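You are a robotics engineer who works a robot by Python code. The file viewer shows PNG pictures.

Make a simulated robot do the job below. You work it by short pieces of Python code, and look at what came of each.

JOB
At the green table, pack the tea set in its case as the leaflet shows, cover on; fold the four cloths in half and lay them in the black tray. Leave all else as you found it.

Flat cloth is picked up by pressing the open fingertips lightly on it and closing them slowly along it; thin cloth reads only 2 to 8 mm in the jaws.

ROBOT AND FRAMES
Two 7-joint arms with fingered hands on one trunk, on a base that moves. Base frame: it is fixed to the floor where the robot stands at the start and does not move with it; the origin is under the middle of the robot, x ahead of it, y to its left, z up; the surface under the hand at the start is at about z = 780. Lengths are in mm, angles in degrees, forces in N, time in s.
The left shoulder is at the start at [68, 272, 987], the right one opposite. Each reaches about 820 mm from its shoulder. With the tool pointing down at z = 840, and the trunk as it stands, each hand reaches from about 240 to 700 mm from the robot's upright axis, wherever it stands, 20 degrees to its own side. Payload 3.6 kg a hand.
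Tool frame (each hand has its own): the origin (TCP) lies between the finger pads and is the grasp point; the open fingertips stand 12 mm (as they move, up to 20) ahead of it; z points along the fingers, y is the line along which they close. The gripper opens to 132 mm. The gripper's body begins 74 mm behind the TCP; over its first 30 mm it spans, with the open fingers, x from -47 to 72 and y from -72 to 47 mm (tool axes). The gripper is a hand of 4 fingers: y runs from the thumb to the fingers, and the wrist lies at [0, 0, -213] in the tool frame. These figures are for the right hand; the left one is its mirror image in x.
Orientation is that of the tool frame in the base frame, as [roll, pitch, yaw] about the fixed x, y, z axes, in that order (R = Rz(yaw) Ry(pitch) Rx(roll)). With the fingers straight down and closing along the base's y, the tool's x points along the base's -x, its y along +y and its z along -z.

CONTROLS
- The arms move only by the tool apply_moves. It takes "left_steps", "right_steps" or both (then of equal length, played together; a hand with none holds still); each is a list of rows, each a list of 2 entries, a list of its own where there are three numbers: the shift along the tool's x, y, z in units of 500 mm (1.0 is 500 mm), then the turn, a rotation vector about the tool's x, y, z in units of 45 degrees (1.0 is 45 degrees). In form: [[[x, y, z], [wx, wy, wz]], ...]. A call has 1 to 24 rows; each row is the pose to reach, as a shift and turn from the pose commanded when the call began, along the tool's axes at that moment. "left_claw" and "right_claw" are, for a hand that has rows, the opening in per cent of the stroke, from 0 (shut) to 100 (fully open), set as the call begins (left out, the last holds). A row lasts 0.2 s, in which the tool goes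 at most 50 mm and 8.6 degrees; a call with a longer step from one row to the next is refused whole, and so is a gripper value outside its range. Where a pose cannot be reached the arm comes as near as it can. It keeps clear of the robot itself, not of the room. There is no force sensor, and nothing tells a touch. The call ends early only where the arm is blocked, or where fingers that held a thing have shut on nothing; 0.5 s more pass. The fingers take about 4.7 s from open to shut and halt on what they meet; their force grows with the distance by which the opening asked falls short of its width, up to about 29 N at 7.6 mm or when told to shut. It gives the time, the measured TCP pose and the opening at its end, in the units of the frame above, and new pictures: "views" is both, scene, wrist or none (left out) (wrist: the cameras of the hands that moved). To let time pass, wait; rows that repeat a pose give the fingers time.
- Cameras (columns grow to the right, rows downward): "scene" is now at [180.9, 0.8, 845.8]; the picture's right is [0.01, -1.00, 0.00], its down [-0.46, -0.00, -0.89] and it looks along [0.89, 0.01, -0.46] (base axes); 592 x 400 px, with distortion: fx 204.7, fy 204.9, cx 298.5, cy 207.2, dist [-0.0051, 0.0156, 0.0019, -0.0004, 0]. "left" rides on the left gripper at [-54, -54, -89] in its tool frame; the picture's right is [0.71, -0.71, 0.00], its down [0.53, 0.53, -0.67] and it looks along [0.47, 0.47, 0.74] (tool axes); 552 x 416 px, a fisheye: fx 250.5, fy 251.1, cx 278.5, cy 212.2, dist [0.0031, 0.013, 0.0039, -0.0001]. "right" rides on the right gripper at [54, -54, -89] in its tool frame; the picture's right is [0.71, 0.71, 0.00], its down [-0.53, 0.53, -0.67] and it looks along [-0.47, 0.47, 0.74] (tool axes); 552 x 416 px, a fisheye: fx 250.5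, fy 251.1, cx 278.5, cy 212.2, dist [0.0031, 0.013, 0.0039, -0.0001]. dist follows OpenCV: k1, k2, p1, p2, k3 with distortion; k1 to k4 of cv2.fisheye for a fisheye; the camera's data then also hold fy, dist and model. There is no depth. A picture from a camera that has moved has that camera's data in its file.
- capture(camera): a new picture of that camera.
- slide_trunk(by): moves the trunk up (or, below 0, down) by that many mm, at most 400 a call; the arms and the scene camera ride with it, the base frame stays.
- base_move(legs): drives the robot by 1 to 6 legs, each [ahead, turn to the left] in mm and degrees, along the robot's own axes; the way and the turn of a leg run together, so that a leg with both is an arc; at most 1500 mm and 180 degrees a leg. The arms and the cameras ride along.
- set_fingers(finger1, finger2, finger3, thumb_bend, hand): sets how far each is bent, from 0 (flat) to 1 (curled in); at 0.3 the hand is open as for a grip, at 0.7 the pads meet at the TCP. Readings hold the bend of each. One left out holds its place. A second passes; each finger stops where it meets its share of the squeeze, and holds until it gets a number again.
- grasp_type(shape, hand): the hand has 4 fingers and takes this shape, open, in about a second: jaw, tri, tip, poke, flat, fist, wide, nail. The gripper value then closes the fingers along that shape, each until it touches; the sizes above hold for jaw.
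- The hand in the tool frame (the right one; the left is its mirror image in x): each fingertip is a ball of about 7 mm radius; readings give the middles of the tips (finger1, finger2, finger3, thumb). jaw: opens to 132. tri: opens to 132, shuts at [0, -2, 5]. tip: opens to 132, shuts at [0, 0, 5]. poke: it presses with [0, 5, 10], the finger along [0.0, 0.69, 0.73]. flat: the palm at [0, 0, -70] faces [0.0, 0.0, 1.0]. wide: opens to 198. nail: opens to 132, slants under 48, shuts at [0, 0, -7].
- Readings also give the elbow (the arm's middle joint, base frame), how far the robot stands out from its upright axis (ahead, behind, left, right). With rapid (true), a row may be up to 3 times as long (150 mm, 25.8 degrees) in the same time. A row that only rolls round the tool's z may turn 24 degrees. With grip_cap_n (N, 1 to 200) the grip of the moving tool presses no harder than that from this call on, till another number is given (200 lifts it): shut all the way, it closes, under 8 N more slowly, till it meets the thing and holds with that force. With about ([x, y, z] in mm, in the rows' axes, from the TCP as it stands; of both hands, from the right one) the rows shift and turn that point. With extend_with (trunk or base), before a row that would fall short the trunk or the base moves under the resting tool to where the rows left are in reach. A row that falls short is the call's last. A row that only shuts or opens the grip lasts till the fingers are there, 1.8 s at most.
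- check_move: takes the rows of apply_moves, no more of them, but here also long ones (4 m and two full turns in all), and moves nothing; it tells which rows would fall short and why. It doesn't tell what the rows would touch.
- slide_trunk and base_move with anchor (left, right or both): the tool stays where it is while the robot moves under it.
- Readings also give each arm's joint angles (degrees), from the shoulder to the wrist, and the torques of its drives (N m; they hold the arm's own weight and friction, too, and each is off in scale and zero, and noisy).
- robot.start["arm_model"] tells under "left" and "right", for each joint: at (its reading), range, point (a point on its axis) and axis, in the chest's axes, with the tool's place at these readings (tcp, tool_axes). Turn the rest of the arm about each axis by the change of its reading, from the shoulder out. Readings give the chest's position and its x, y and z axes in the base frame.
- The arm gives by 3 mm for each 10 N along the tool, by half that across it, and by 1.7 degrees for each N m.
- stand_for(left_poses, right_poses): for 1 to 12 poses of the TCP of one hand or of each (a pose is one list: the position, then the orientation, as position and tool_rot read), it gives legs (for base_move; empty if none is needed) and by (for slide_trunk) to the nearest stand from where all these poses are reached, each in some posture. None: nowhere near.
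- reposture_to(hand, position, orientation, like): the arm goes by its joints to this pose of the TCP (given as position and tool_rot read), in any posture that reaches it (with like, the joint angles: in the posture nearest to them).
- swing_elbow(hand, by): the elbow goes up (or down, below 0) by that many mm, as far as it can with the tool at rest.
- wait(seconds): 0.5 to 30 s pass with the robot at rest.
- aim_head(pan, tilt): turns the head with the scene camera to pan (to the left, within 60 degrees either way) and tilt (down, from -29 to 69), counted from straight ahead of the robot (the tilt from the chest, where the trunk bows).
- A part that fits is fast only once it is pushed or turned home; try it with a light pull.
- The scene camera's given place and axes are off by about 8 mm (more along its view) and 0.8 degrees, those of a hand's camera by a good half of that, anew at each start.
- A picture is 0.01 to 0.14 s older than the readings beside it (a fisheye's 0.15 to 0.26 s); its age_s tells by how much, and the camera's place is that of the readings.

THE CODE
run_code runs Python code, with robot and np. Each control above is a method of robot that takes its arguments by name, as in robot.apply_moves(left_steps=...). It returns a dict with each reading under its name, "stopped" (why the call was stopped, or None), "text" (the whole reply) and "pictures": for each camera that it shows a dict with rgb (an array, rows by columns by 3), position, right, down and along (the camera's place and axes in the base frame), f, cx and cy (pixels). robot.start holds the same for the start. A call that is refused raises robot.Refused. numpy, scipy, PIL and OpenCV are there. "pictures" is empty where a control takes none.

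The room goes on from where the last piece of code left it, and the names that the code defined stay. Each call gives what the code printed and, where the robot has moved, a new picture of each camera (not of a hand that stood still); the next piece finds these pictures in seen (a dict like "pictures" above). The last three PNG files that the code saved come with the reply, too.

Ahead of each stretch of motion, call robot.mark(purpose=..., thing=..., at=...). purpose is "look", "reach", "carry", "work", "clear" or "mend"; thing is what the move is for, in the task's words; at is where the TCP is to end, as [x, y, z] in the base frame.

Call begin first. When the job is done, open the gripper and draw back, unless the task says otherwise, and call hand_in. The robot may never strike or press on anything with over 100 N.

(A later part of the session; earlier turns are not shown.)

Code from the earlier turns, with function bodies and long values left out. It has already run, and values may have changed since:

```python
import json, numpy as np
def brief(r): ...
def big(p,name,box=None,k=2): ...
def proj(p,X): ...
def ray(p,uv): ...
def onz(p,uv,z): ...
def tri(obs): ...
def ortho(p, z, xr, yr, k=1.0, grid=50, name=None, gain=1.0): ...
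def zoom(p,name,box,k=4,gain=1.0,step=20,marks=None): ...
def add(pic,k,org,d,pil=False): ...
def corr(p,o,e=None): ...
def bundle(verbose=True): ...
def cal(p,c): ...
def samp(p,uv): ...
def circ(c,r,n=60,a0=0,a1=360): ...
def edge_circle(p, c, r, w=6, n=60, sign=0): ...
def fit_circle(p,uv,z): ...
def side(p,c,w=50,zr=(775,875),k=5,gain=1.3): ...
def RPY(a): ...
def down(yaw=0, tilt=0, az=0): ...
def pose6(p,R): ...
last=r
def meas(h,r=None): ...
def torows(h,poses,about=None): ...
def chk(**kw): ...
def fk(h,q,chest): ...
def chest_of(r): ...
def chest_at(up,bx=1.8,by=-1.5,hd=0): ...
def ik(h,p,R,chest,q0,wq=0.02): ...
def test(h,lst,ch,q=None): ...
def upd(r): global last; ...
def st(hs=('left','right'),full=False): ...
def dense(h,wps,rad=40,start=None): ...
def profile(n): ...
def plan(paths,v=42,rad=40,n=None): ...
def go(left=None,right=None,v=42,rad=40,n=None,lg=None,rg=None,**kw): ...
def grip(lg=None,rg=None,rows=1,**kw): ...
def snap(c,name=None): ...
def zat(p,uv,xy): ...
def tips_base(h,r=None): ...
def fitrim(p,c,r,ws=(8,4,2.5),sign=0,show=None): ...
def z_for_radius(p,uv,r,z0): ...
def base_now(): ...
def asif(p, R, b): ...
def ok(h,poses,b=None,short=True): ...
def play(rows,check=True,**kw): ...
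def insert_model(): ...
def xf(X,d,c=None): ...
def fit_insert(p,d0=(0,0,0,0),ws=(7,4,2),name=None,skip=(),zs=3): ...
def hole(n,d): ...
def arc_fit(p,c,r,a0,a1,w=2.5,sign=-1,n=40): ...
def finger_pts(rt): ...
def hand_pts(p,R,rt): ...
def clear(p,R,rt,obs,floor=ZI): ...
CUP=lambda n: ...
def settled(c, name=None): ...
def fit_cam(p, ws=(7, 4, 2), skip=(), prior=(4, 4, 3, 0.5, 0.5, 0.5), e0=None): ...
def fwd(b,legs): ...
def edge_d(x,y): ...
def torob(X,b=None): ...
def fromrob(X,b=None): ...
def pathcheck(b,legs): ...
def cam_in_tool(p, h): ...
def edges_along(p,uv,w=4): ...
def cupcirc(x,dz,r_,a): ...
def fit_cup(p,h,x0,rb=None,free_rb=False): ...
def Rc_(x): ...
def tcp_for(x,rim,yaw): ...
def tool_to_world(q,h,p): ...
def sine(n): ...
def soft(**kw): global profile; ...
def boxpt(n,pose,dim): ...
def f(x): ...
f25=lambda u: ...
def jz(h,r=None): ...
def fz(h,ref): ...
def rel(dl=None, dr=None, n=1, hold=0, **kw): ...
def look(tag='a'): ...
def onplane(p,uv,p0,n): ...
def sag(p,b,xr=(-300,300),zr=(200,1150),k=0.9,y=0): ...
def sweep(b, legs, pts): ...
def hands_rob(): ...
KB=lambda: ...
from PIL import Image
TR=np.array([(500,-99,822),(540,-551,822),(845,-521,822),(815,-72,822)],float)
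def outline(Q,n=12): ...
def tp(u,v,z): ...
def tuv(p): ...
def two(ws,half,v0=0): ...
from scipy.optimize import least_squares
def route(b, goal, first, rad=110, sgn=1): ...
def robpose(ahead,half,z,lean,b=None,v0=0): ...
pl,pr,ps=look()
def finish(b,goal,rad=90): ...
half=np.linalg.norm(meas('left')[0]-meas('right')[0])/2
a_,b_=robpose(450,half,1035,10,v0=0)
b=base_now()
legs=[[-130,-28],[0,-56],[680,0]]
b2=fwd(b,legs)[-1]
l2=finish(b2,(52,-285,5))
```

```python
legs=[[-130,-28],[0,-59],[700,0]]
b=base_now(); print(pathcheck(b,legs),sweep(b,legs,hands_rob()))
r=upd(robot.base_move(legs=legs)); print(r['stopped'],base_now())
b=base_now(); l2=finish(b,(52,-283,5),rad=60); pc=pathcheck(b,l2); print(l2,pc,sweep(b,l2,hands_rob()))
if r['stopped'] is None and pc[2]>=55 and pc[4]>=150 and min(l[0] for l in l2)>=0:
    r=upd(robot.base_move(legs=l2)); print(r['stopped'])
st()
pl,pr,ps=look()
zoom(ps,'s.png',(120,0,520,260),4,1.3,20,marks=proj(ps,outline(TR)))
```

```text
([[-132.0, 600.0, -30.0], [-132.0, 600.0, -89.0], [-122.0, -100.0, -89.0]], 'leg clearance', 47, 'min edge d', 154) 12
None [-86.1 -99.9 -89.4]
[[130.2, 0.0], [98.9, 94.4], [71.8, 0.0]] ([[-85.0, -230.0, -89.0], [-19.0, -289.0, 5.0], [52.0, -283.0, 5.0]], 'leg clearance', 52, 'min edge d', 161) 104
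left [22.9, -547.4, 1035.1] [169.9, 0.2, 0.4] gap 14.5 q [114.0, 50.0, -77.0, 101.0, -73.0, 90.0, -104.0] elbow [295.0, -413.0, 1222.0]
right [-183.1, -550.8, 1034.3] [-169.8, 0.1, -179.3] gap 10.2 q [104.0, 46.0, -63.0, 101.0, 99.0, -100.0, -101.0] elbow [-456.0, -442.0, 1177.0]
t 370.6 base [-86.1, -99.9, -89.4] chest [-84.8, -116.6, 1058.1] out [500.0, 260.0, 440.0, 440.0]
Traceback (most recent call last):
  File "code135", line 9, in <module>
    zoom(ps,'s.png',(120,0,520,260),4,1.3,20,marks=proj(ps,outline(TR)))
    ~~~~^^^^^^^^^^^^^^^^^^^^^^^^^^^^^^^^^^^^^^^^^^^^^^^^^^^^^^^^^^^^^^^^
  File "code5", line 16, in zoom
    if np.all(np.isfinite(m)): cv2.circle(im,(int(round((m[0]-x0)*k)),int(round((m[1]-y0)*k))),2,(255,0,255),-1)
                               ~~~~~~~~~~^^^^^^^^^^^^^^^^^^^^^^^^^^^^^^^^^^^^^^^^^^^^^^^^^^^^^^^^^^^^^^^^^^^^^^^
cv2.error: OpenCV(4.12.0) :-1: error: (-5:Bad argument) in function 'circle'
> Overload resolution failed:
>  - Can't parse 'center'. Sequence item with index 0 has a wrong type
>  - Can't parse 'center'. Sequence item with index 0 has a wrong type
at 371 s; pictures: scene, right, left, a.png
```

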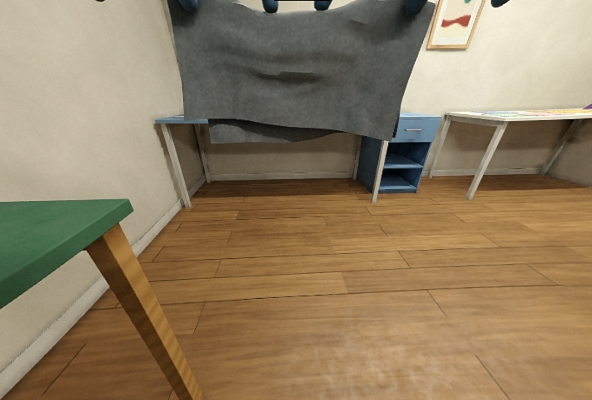

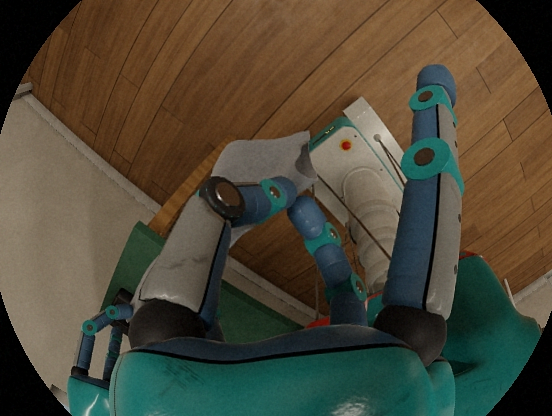

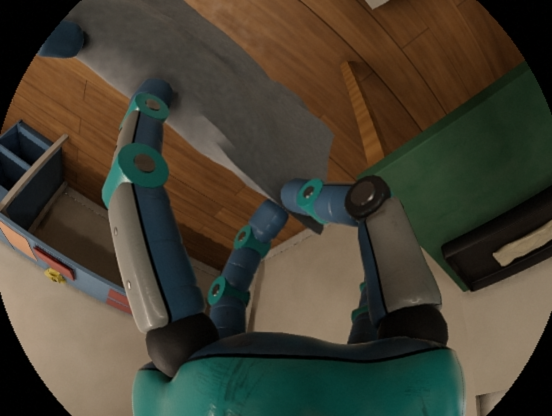

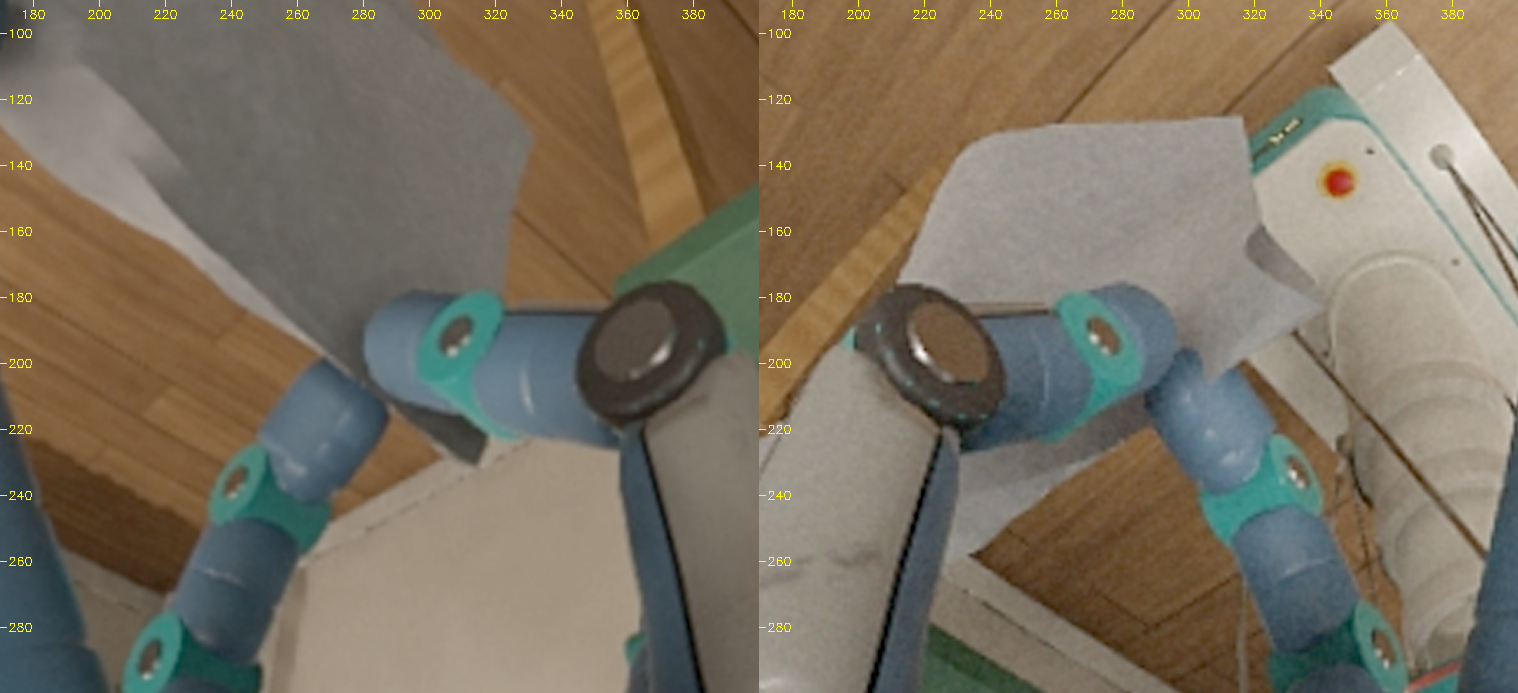

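```python
a=zoom(pr,None,(240,140,360,250),7,1.5,10); c=zoom(pl,None,(230,150,350,260),7,1.7,10)
Image.fromarray(np.hstack([c,a])).save('z.png')
zoom(ps,'s.png',(150,0,460,160),5,1.5,20)
st(full=True)
```

```text
left [22.9, -547.4, 1035.1] [169.9, 0.2, 0.4] gap 14.5 q [114.0, 50.0, -77.0, 101.0, -73.0, 90.0, -104.0] elbow [295.0, -413.0, 1222.0]
   tips [[-75.2, 0.3, 2.9], [0.4, 9.5, 0.4], [85.5, 0.6, -0.3], [0.1, -3.2, 1.7]] bend [0.28, 0.7, 0.17, 0.68] tau [12.47, 2.94, 4.71, -2.18, -0.17, 0.18, 0.02]
right [-183.1, -550.8, 1034.3] [-169.8, 0.1, -179.3] gap 10.2 q [104.0, 46.0, -63.0, 101.0, 99.0, -100.0, -101.0] elbow [-456.0, -442.0, 1177.0]
   tips [[83.6, -0.5, 0.7], [-0.4, 12.9, 3.9], [-84.6, 0.5, -0.3], [0.2, -1.5, 3.5]] bend [0.19, 0.68, 0.18, 0.71] tau [12.04, 3.66, 5.71, -1.5, -0.15, -0.11, 0.0]
t 370.6 base [-86.1, -99.9, -89.4] chest [-84.8, -116.6, 1058.1] out [500.0, 260.0, 440.0, 440.0]
at 371 s; pictures: z.png, s.png
```

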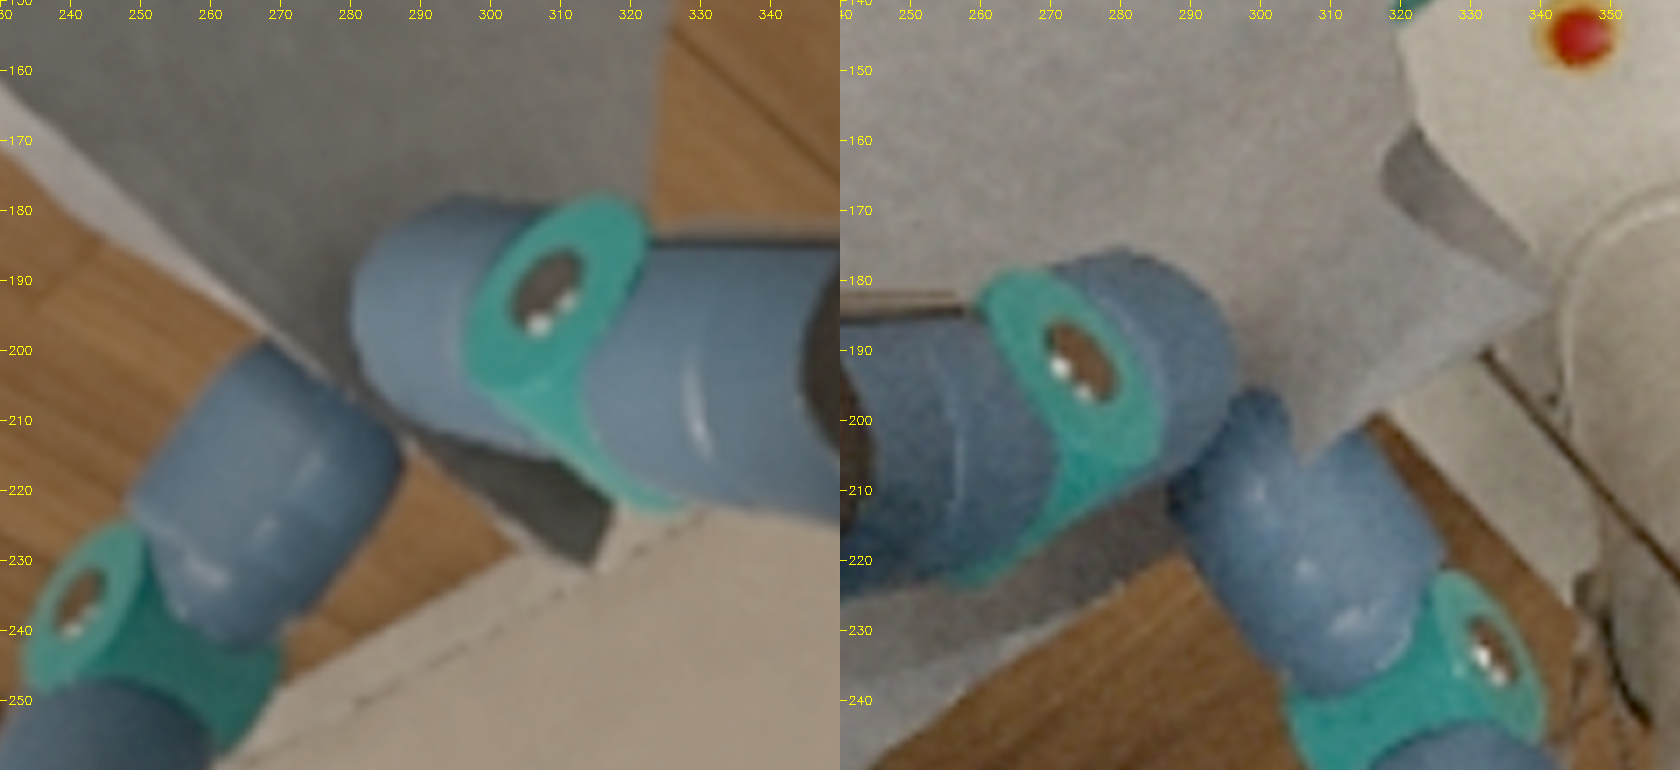

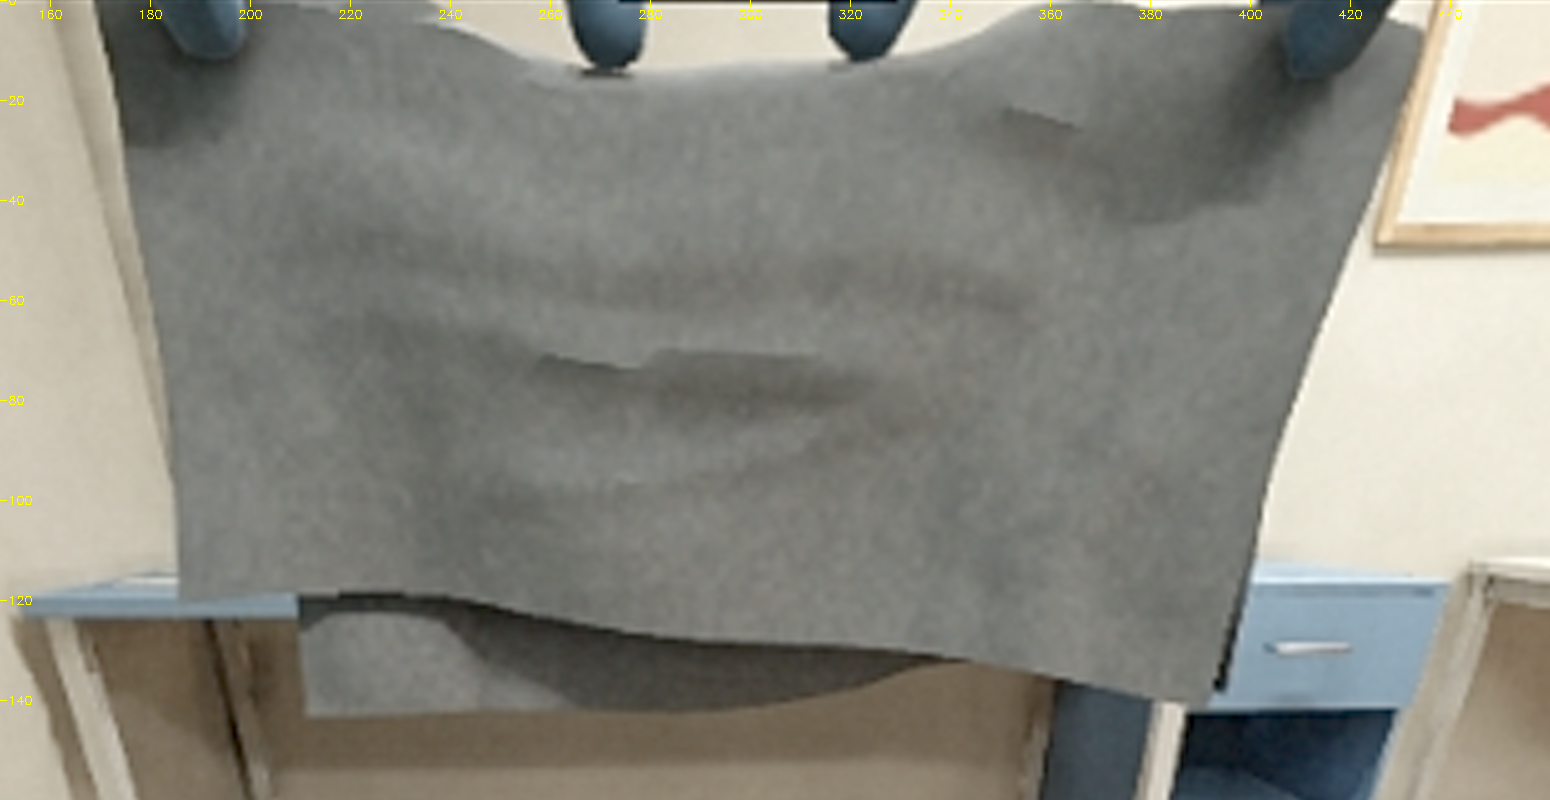

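```python
b=base_now(); l2=finish(b,(52,-280,5),rad=30); pc=pathcheck(b,l2); print(l2,pc,sweep(b,l2,hands_rob()))
if pc[2]>=55 and pc[4]>=150 and min(l[0] for l in l2)>=0:
    r=upd(robot.base_move(legs=l2)); print(r['stopped'])
    st(); print(edge_d(*base_now()[:2]))
    pl,pr,ps=look()
    zoom(ps,'s.png',(120,0,520,260),4,1.3,20,marks=proj(ps,outline(TR)))
```

```text
[[159.6, 0.0], [49.4, 94.4], [104.2, 0.0]] ([[-84.0, -259.0, -89.0], [-52.0, -289.0, 5.0], [52.0, -280.0, 5.0]], 'leg clearance', 70, 'min edge d', 161) 100
None
left [499.6, -220.1, 1035.6] [169.9, 0.0, 92.3] gap 14.5 q [114.0, 50.0, -77.0, 102.0, -73.0, 90.0, -104.0] elbow [357.0, 50.0, 1222.0]
right [510.7, -425.2, 1034.3] [-169.7, 0.2, -87.4] gap 10.2 q [104.0, 46.0, -63.0, 101.0, 99.0, -100.0, -101.0] elbow [412.0, -700.0, 1177.0]
t 379.7 base [56.4, -343.9, 2.9] chest [73.0, -343.8, 1058.0] out [500.0, 260.0, 440.0, 440.0]
162.11514789648172
at 380 s; pictures: scene, right, left, a.png, s.png
```

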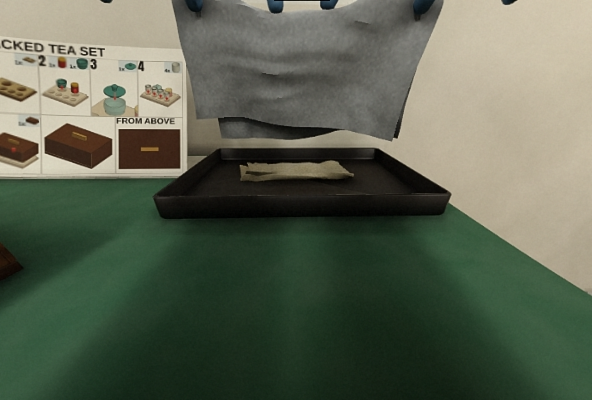

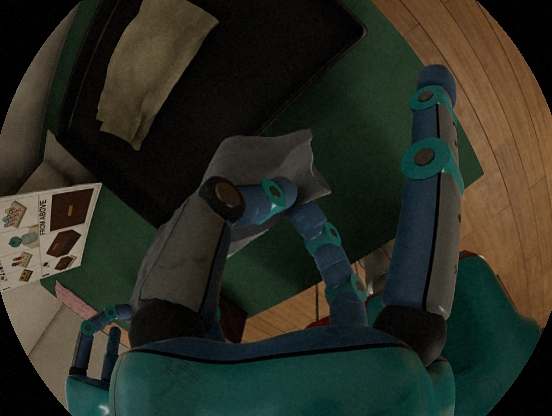

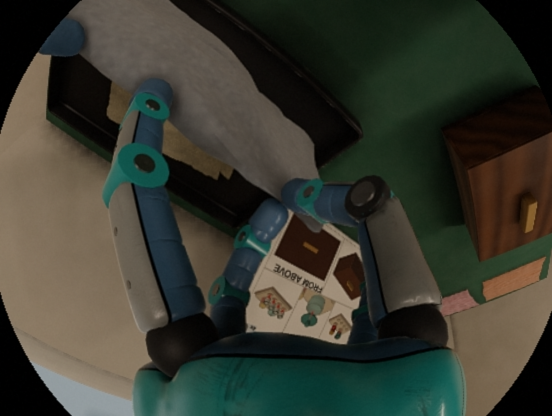

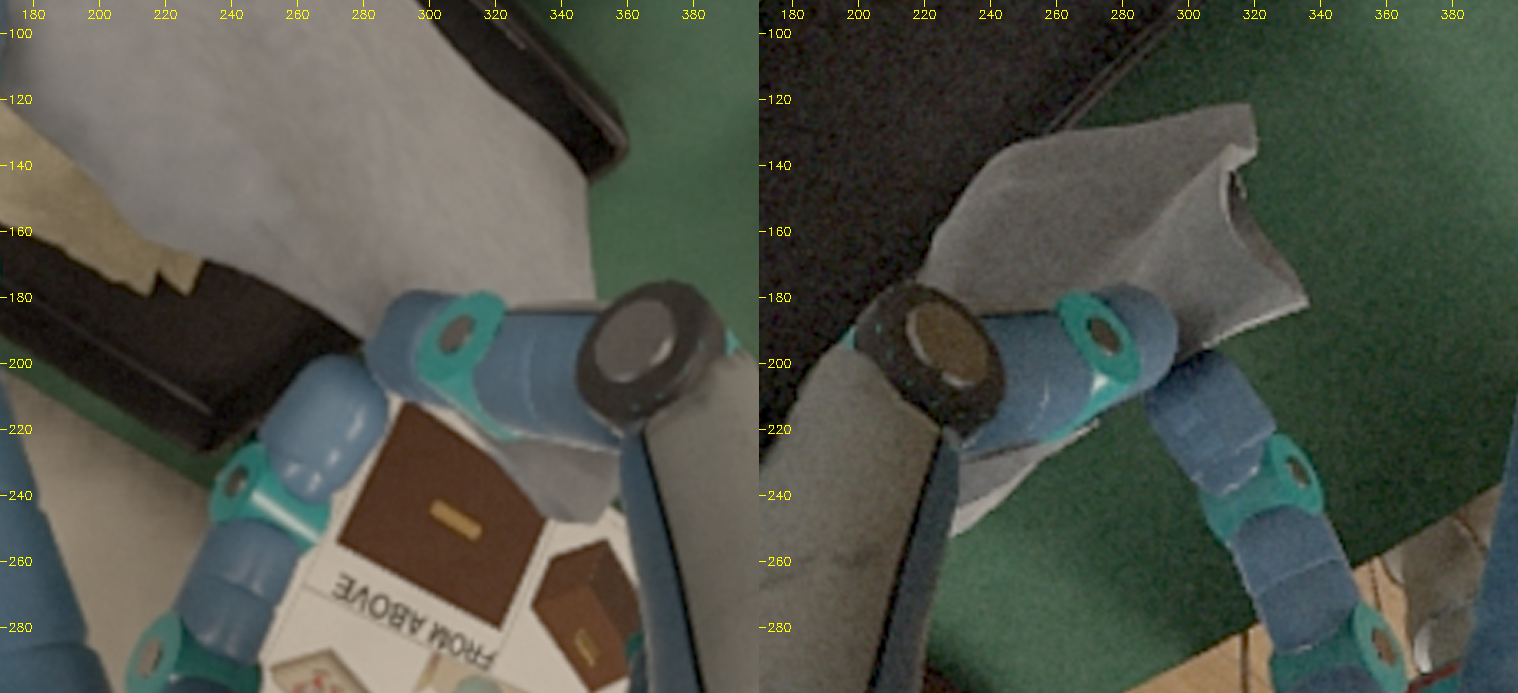

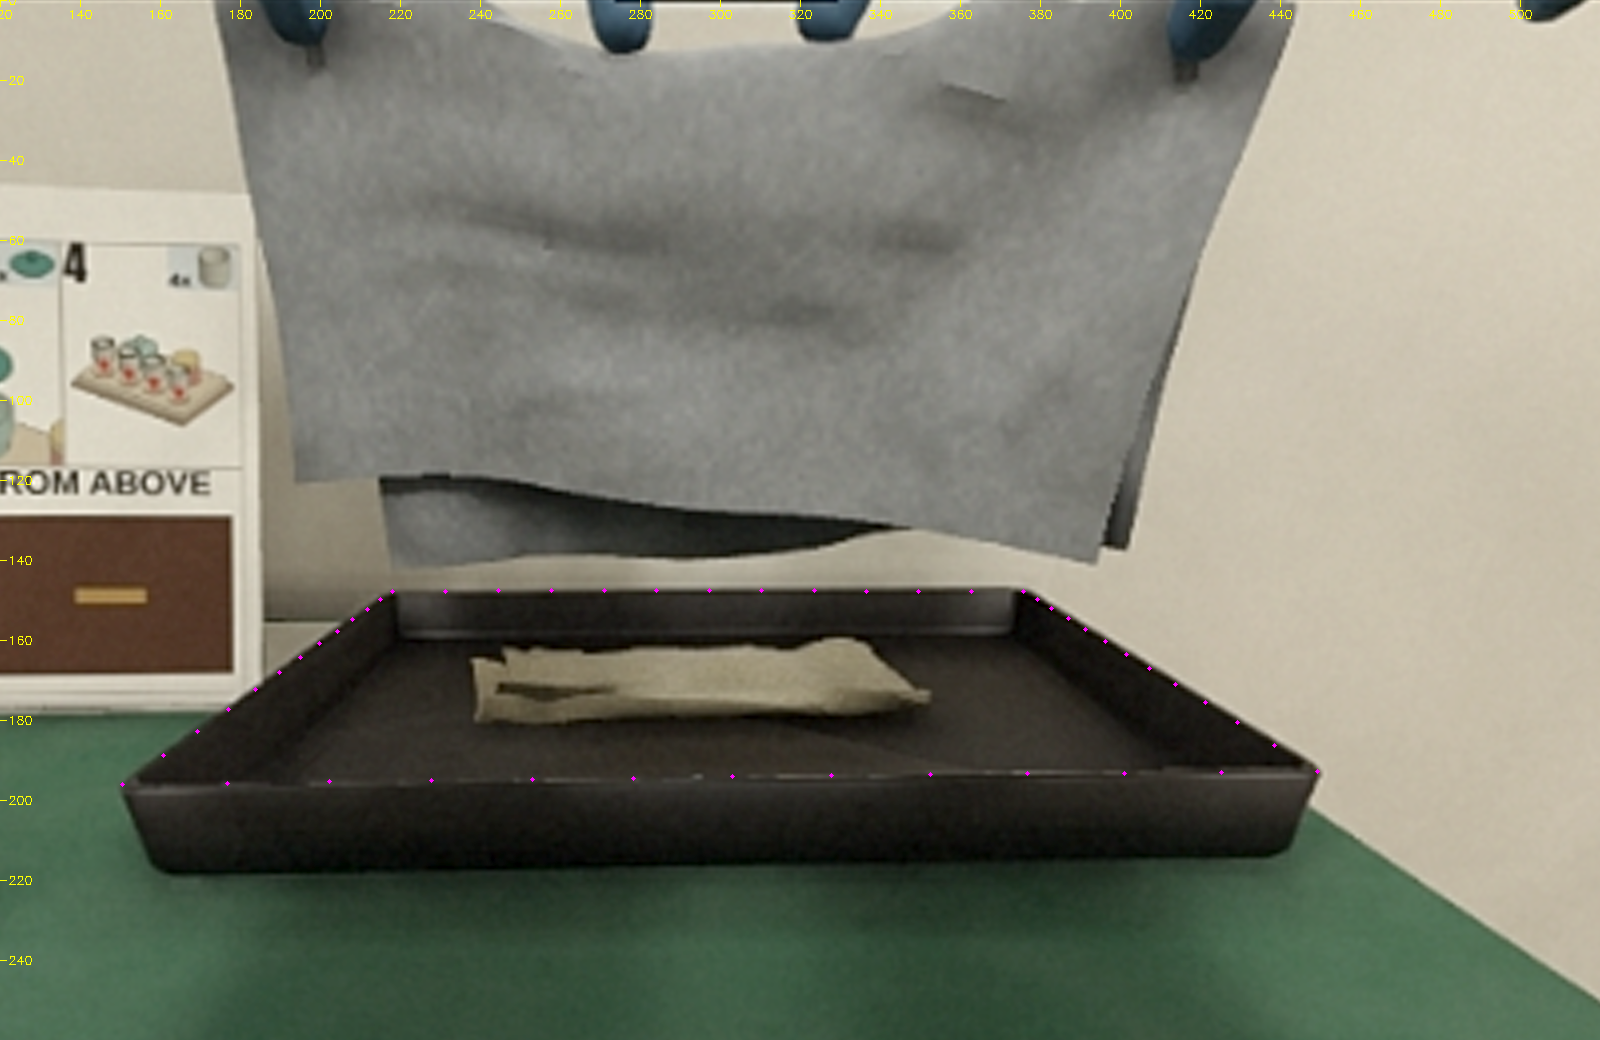

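```python
half=np.linalg.norm(meas('left')[0]-meas('right')[0])/2
L1,R1=two([(-128,985,5),(-124,934,2)],half)
L2,R2=two([(-16,818,2)],half)
print(half,ok('left',L1+L2),ok('right',R1+R2))
robot.mark(purpose='carry',thing='grey cloth',at=tp(-16,0,818).round().tolist())
soft(left=L1,right=R1,v=20,rad=20,hold=1)
pl,pr,ps=look()
zoom(ps,'s.png',(120,40,480,240),4.5,1.3,20)
```

```text
102.70212996817544 every row is in reach every row is in reach
at 385 s; pictures: scene, right, left, a.png, s.png
```

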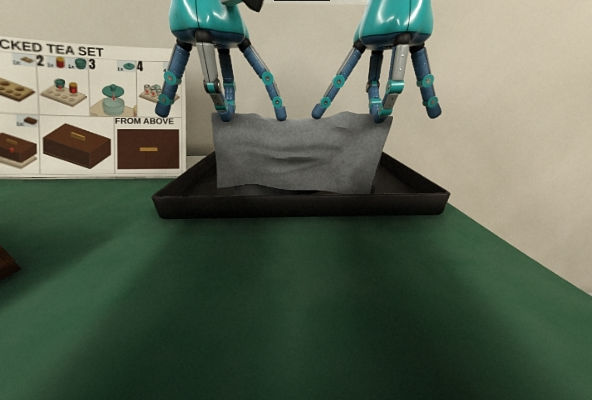

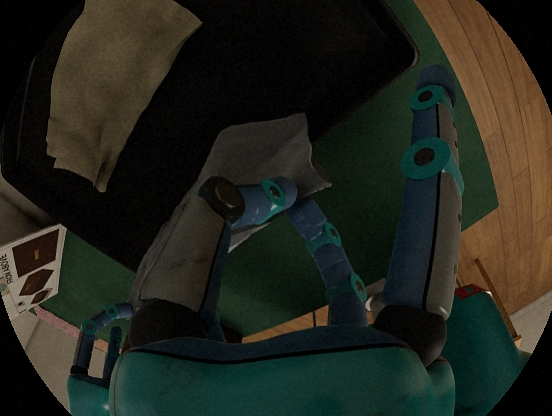

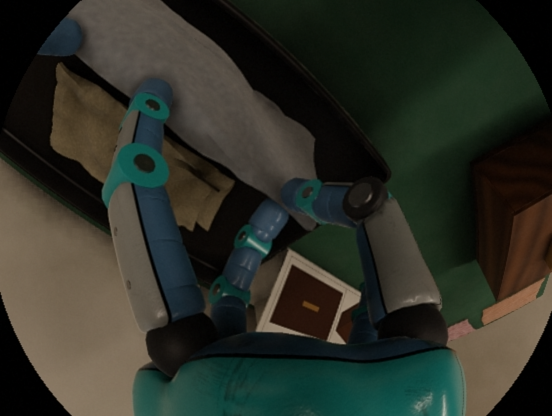

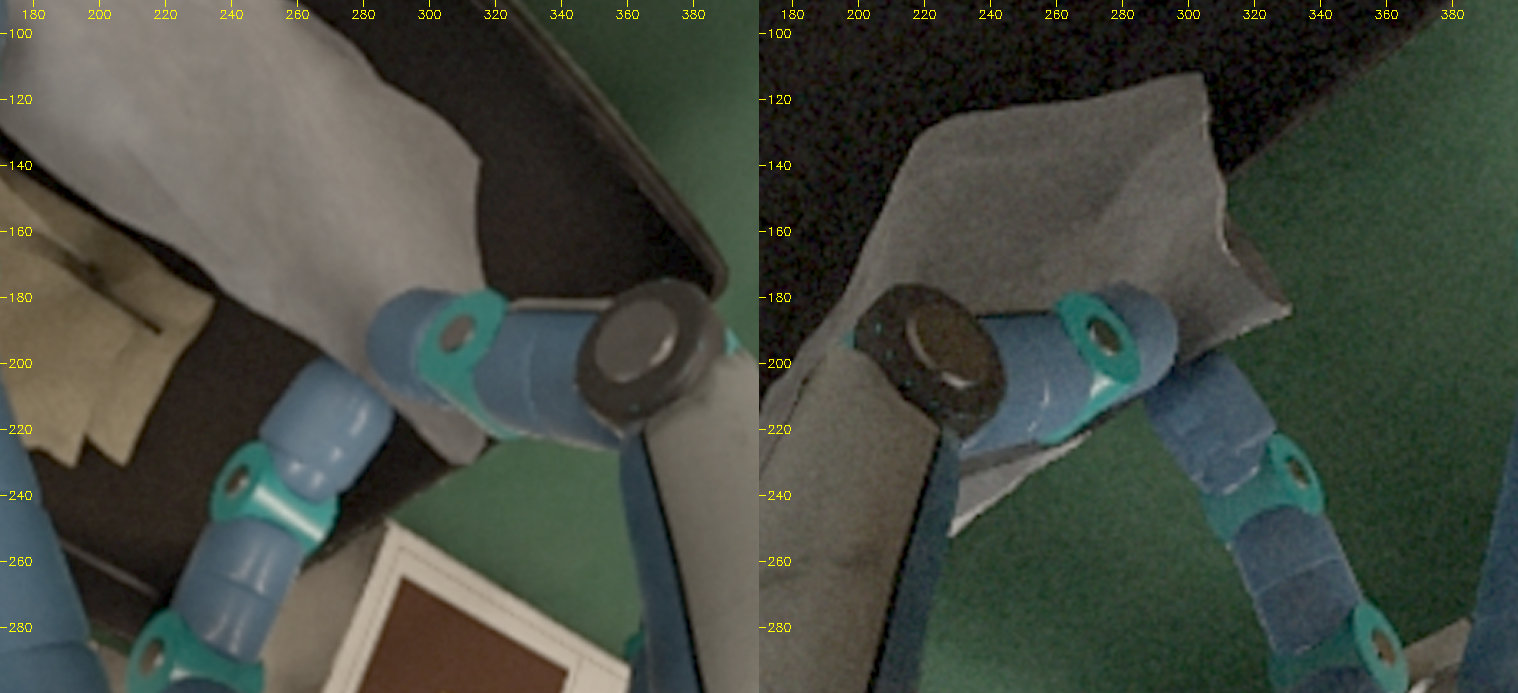

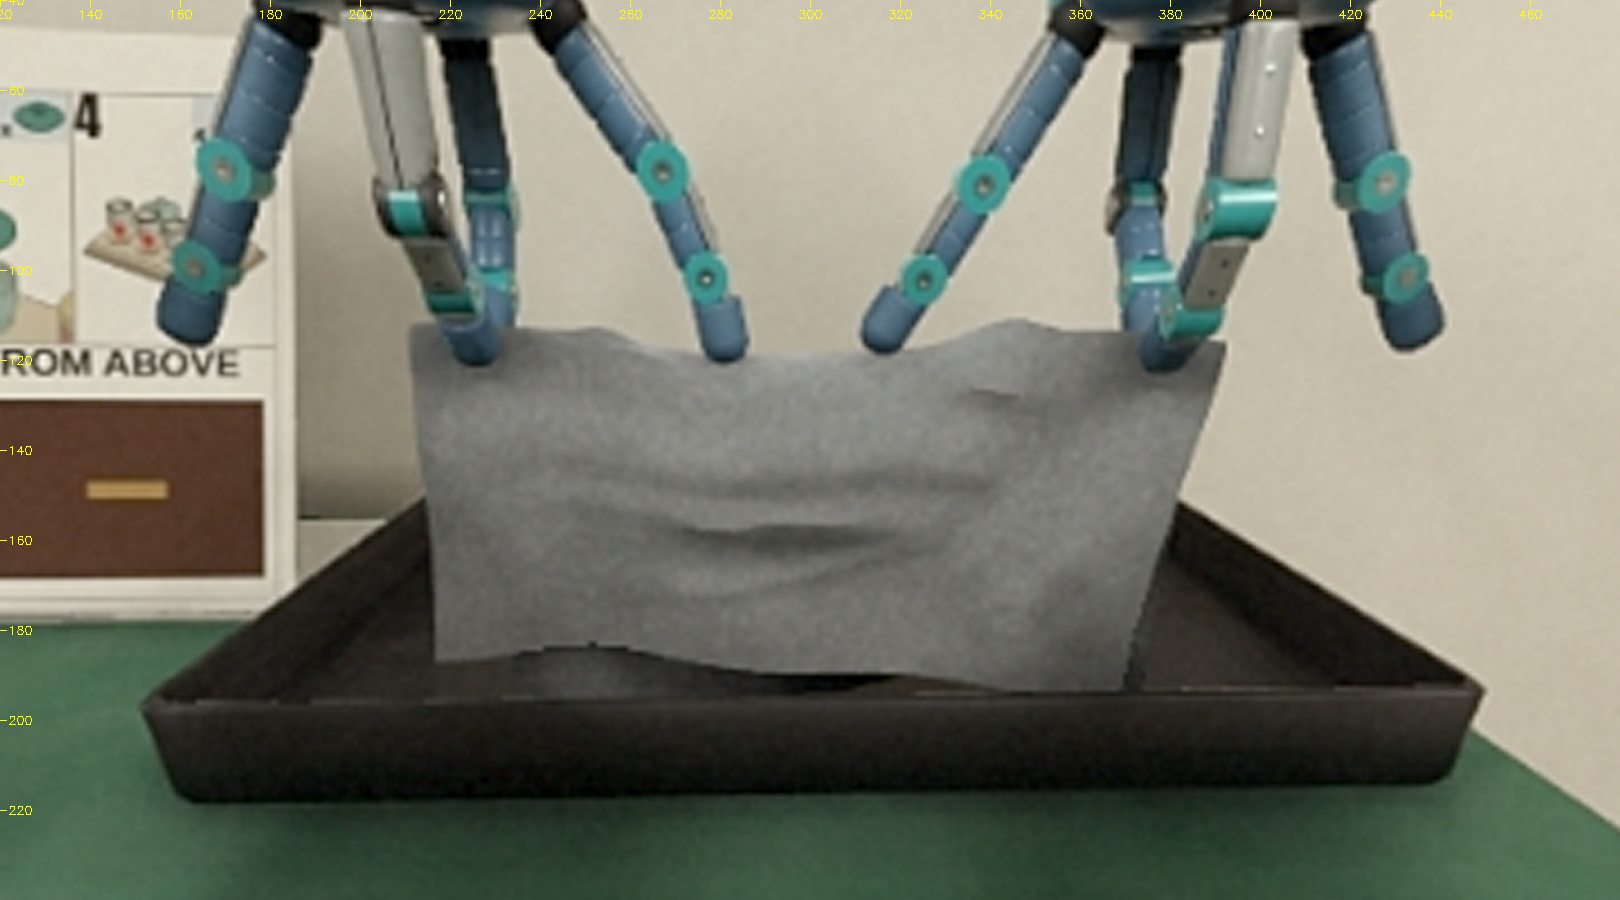

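```python
L2,R2=two([(-117,916,2),(-10,819,2)],half)
soft(left=L2,right=R2,v=18,rad=12,hold=1)
pl0,pr0,ps0=look()
robot.mark(purpose='clear',thing='grey cloth',at=tp(-60,0,930).round().tolist())
grip(26,26,grip_cap_n=30)
L3,R3=two([(-12,855,4),(-70,930,10)],half+6)
go(left=L3,right=R3,v=26,lg=38,rg=38,hold=2)
st()
pl,pr,ps=look()
zoom(ps,'s.png',(140,110,460,230),5,1.3,20)
a=ortho(pl,797,(510,820),(-470,-130),k=2.6,gain=1.9); c=ortho(pr,797,(510,820),(-470,-130),k=2.6,gain=2.2)
Image.fromarray(np.hstack([a,c])).save('o.png')
```

```text
left [597.0, -209.3, 929.9] [170.3, 0.1, 95.0] gap 37.5 q [103.0, 41.0, -84.0, 84.0, -83.0, 81.0, -114.0] elbow [392.0, 23.0, 1158.0]
right [615.8, -425.6, 929.7] [-170.1, -0.1, -85.1] gap 36.9 q [94.0, 39.0, -70.0, 82.0, 87.0, -90.0, -120.0] elbow [432.0, -677.0, 1115.0]
t 392.9 base [56.8, -343.7, 2.9] chest [74.0, -341.4, 1058.5] out [610.0, 250.0, 420.0, 420.0]
at 393 s; pictures: scene, right, left, a.png, s.png, o.png
```

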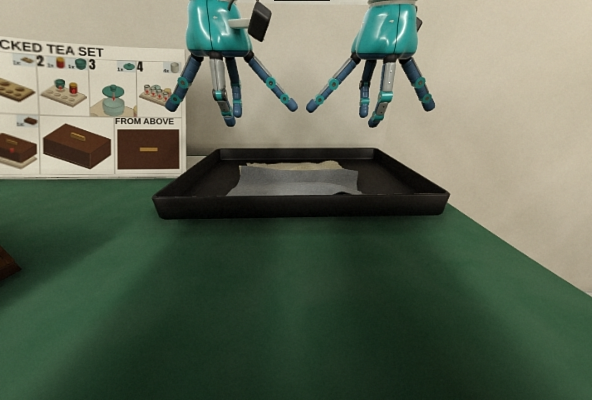

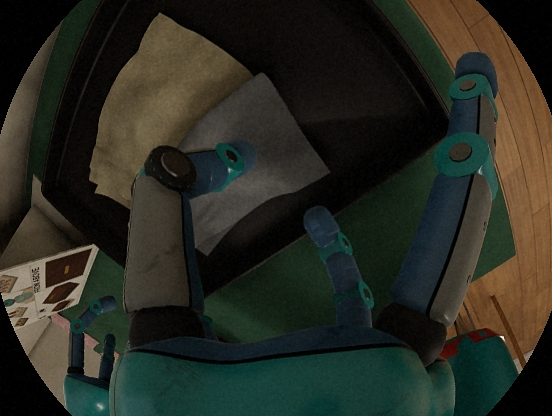

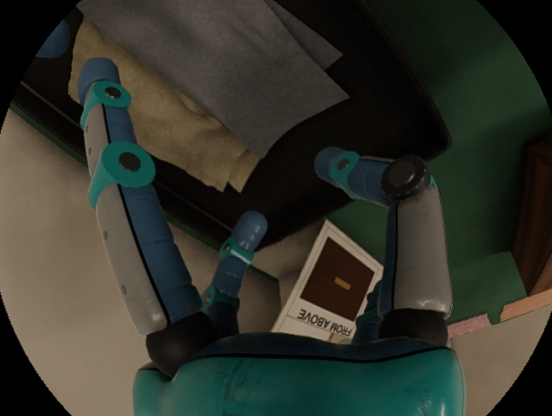

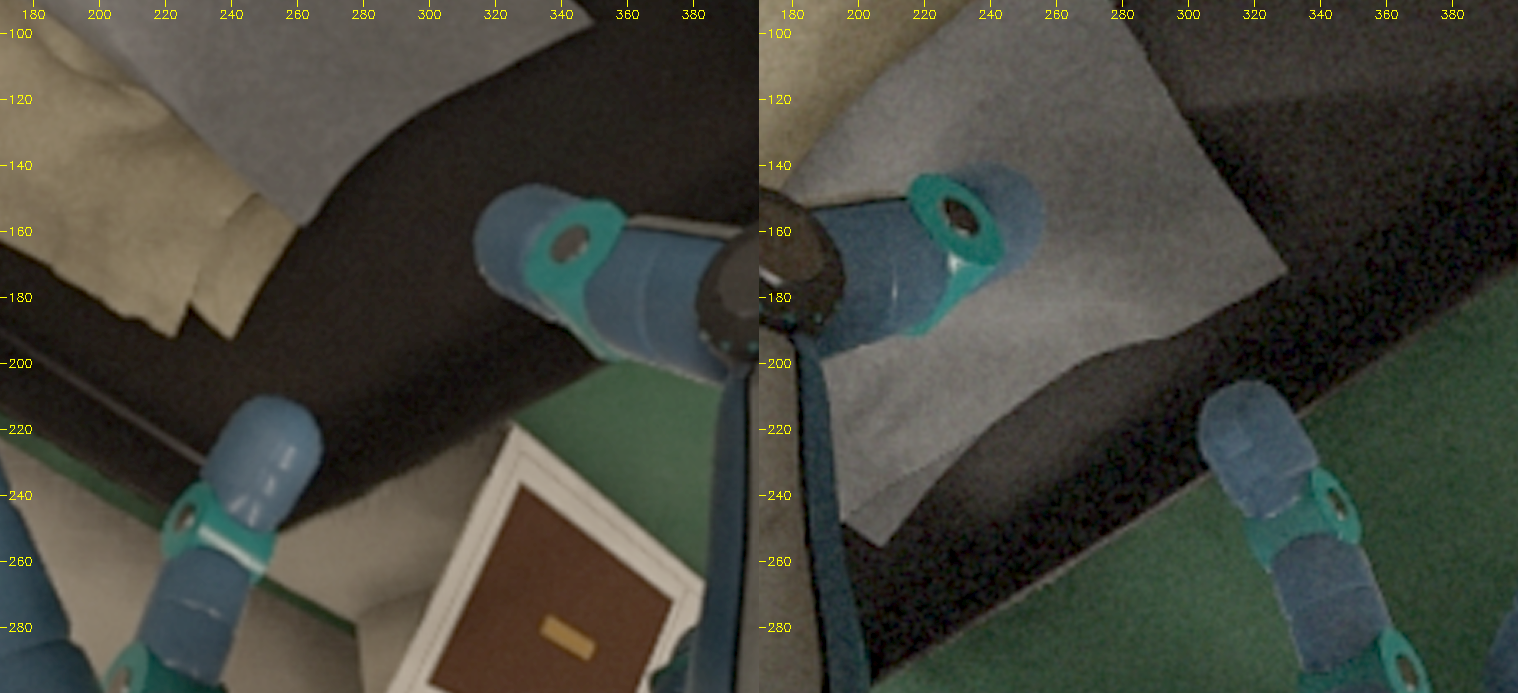

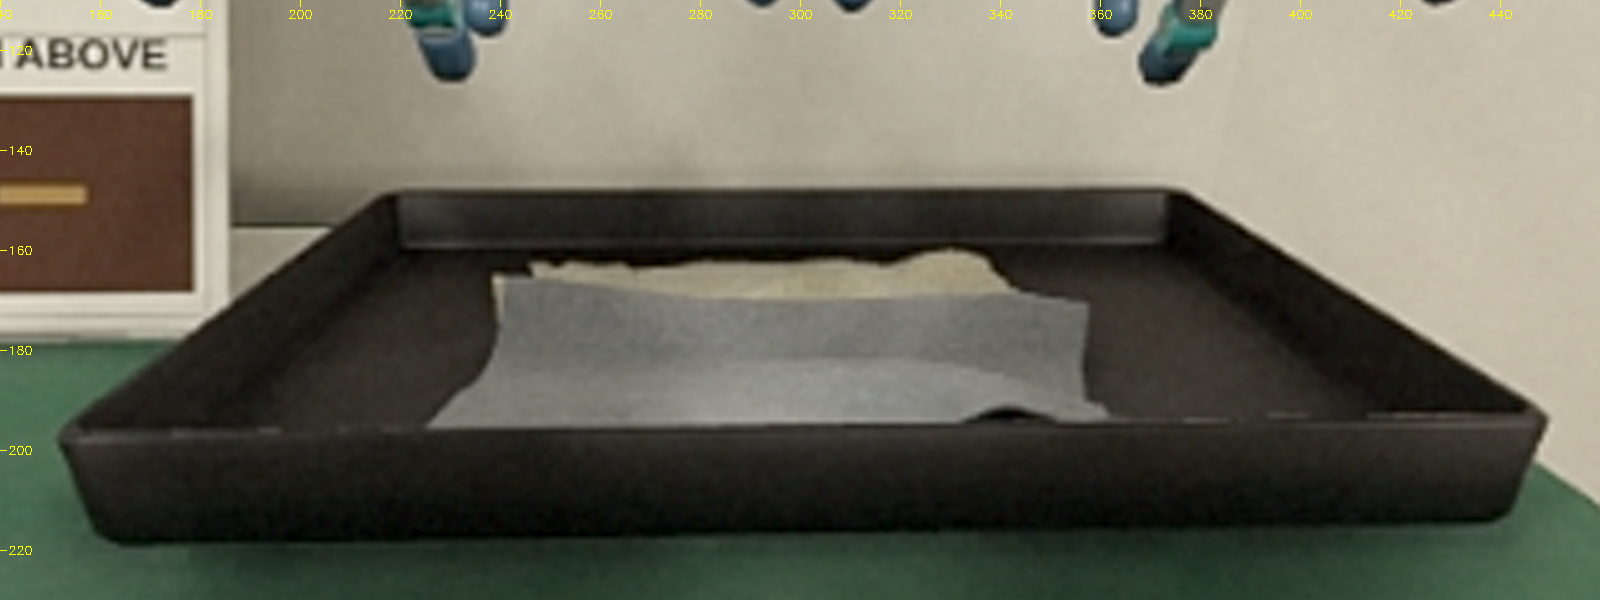

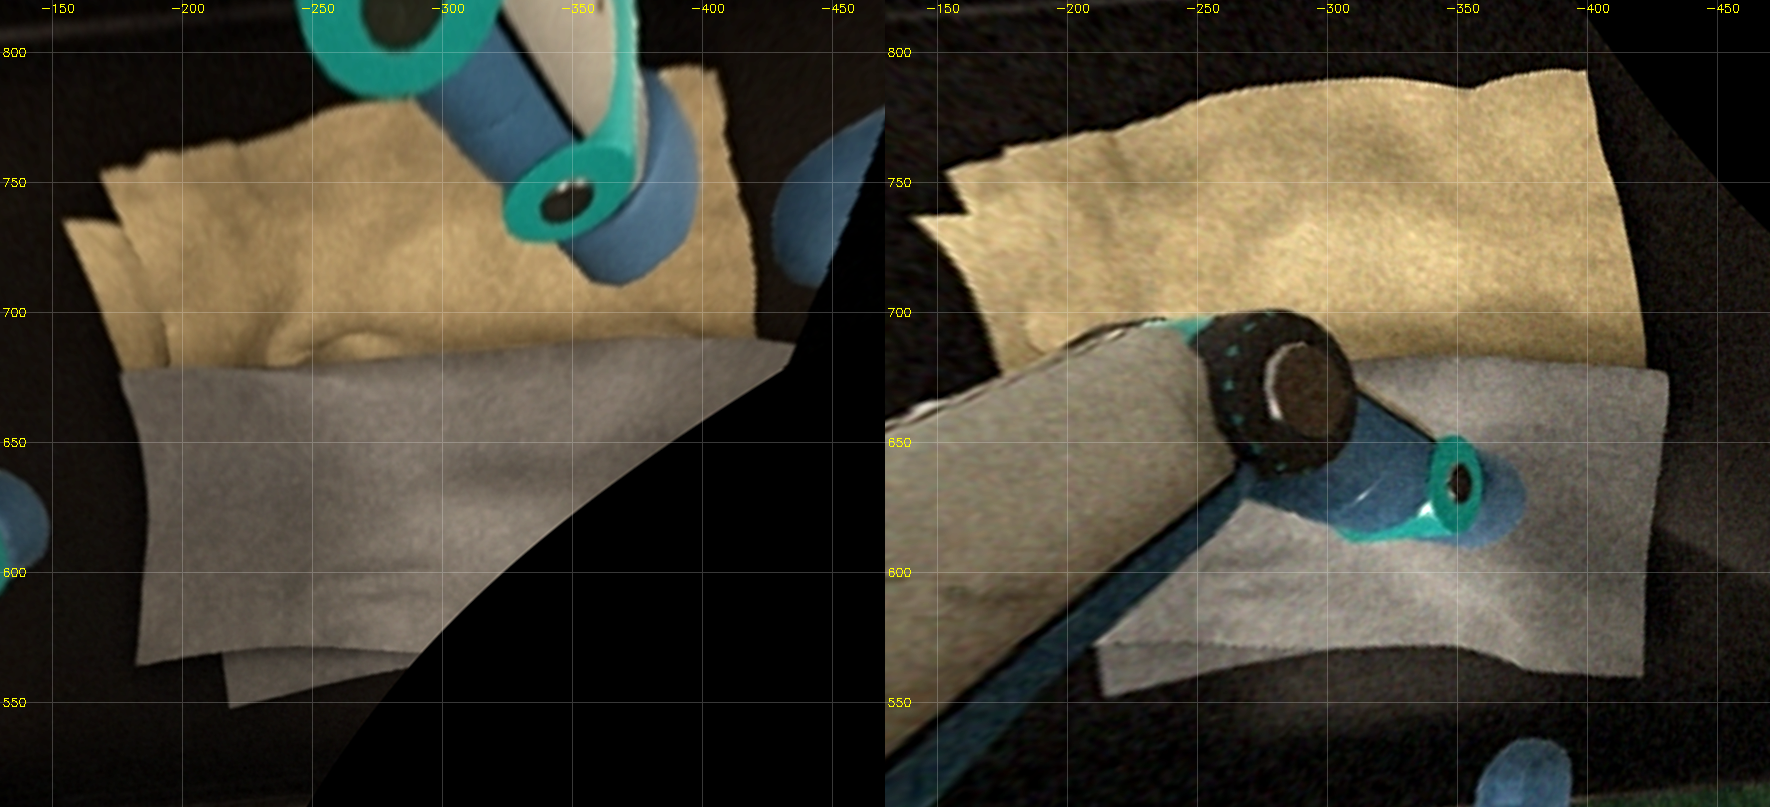

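```python
Rs=down(-85,30,95)
f=np.array(last['left_fingertips'][0]); print(f)
def tipat(p): return np.array(p,float)-Rs.apply(f)
w=[(tipat((560,-228,850)),Rs),(tipat((560,-228,803)),Rs)]
print(w[-1][0],ok('left',w+[(tipat((561,-196,794)),Rs)]))
robot.mark(purpose='mend',thing='grey cloth',at=tipat((561,-198,795)).round().tolist())
go(left=w,v=24,rad=20,hold=1)
ref=dict(last); st(['left'],True)
pl,pr,ps=look()
a=ortho(pl,790,(500,700),(-330,-130),k=4,gain=1.9); c=ortho(pr,790,(500,700),(-330,-130),k=4,gain=2.2)
Image.fromarray(np.hstack([a,c])).save('o.png')
```

```text
[-96.   0.  -9.]
[ 552.36180678 -140.69505195  843.20577137] every row is in reach
left [552.7, -140.2, 843.3] [179.7, -29.9, 95.1] gap 37.5 q [101.0, 32.0, -98.0, 80.0, -87.0, 97.0, -111.0] elbow [408.0, -18.0, 1124.0]
   tips [[-96.0, 0.0, -9.0], [0.5, 25.0, 5.1], [95.3, -0.3, -8.3], [0.7, -26.3, 5.0]] bend [0.05, 0.59, 0.06, 0.58] tau [15.93, 4.77, 4.73, -0.86, -0.1, 0.26, 0.09]
t 395.6 base [56.8, -343.7, 2.9] chest [74.0, -341.4, 1058.5] out [610.0, 260.0, 380.0, 420.0]
at 396 s; pictures: scene, left, a.png, o.png
```

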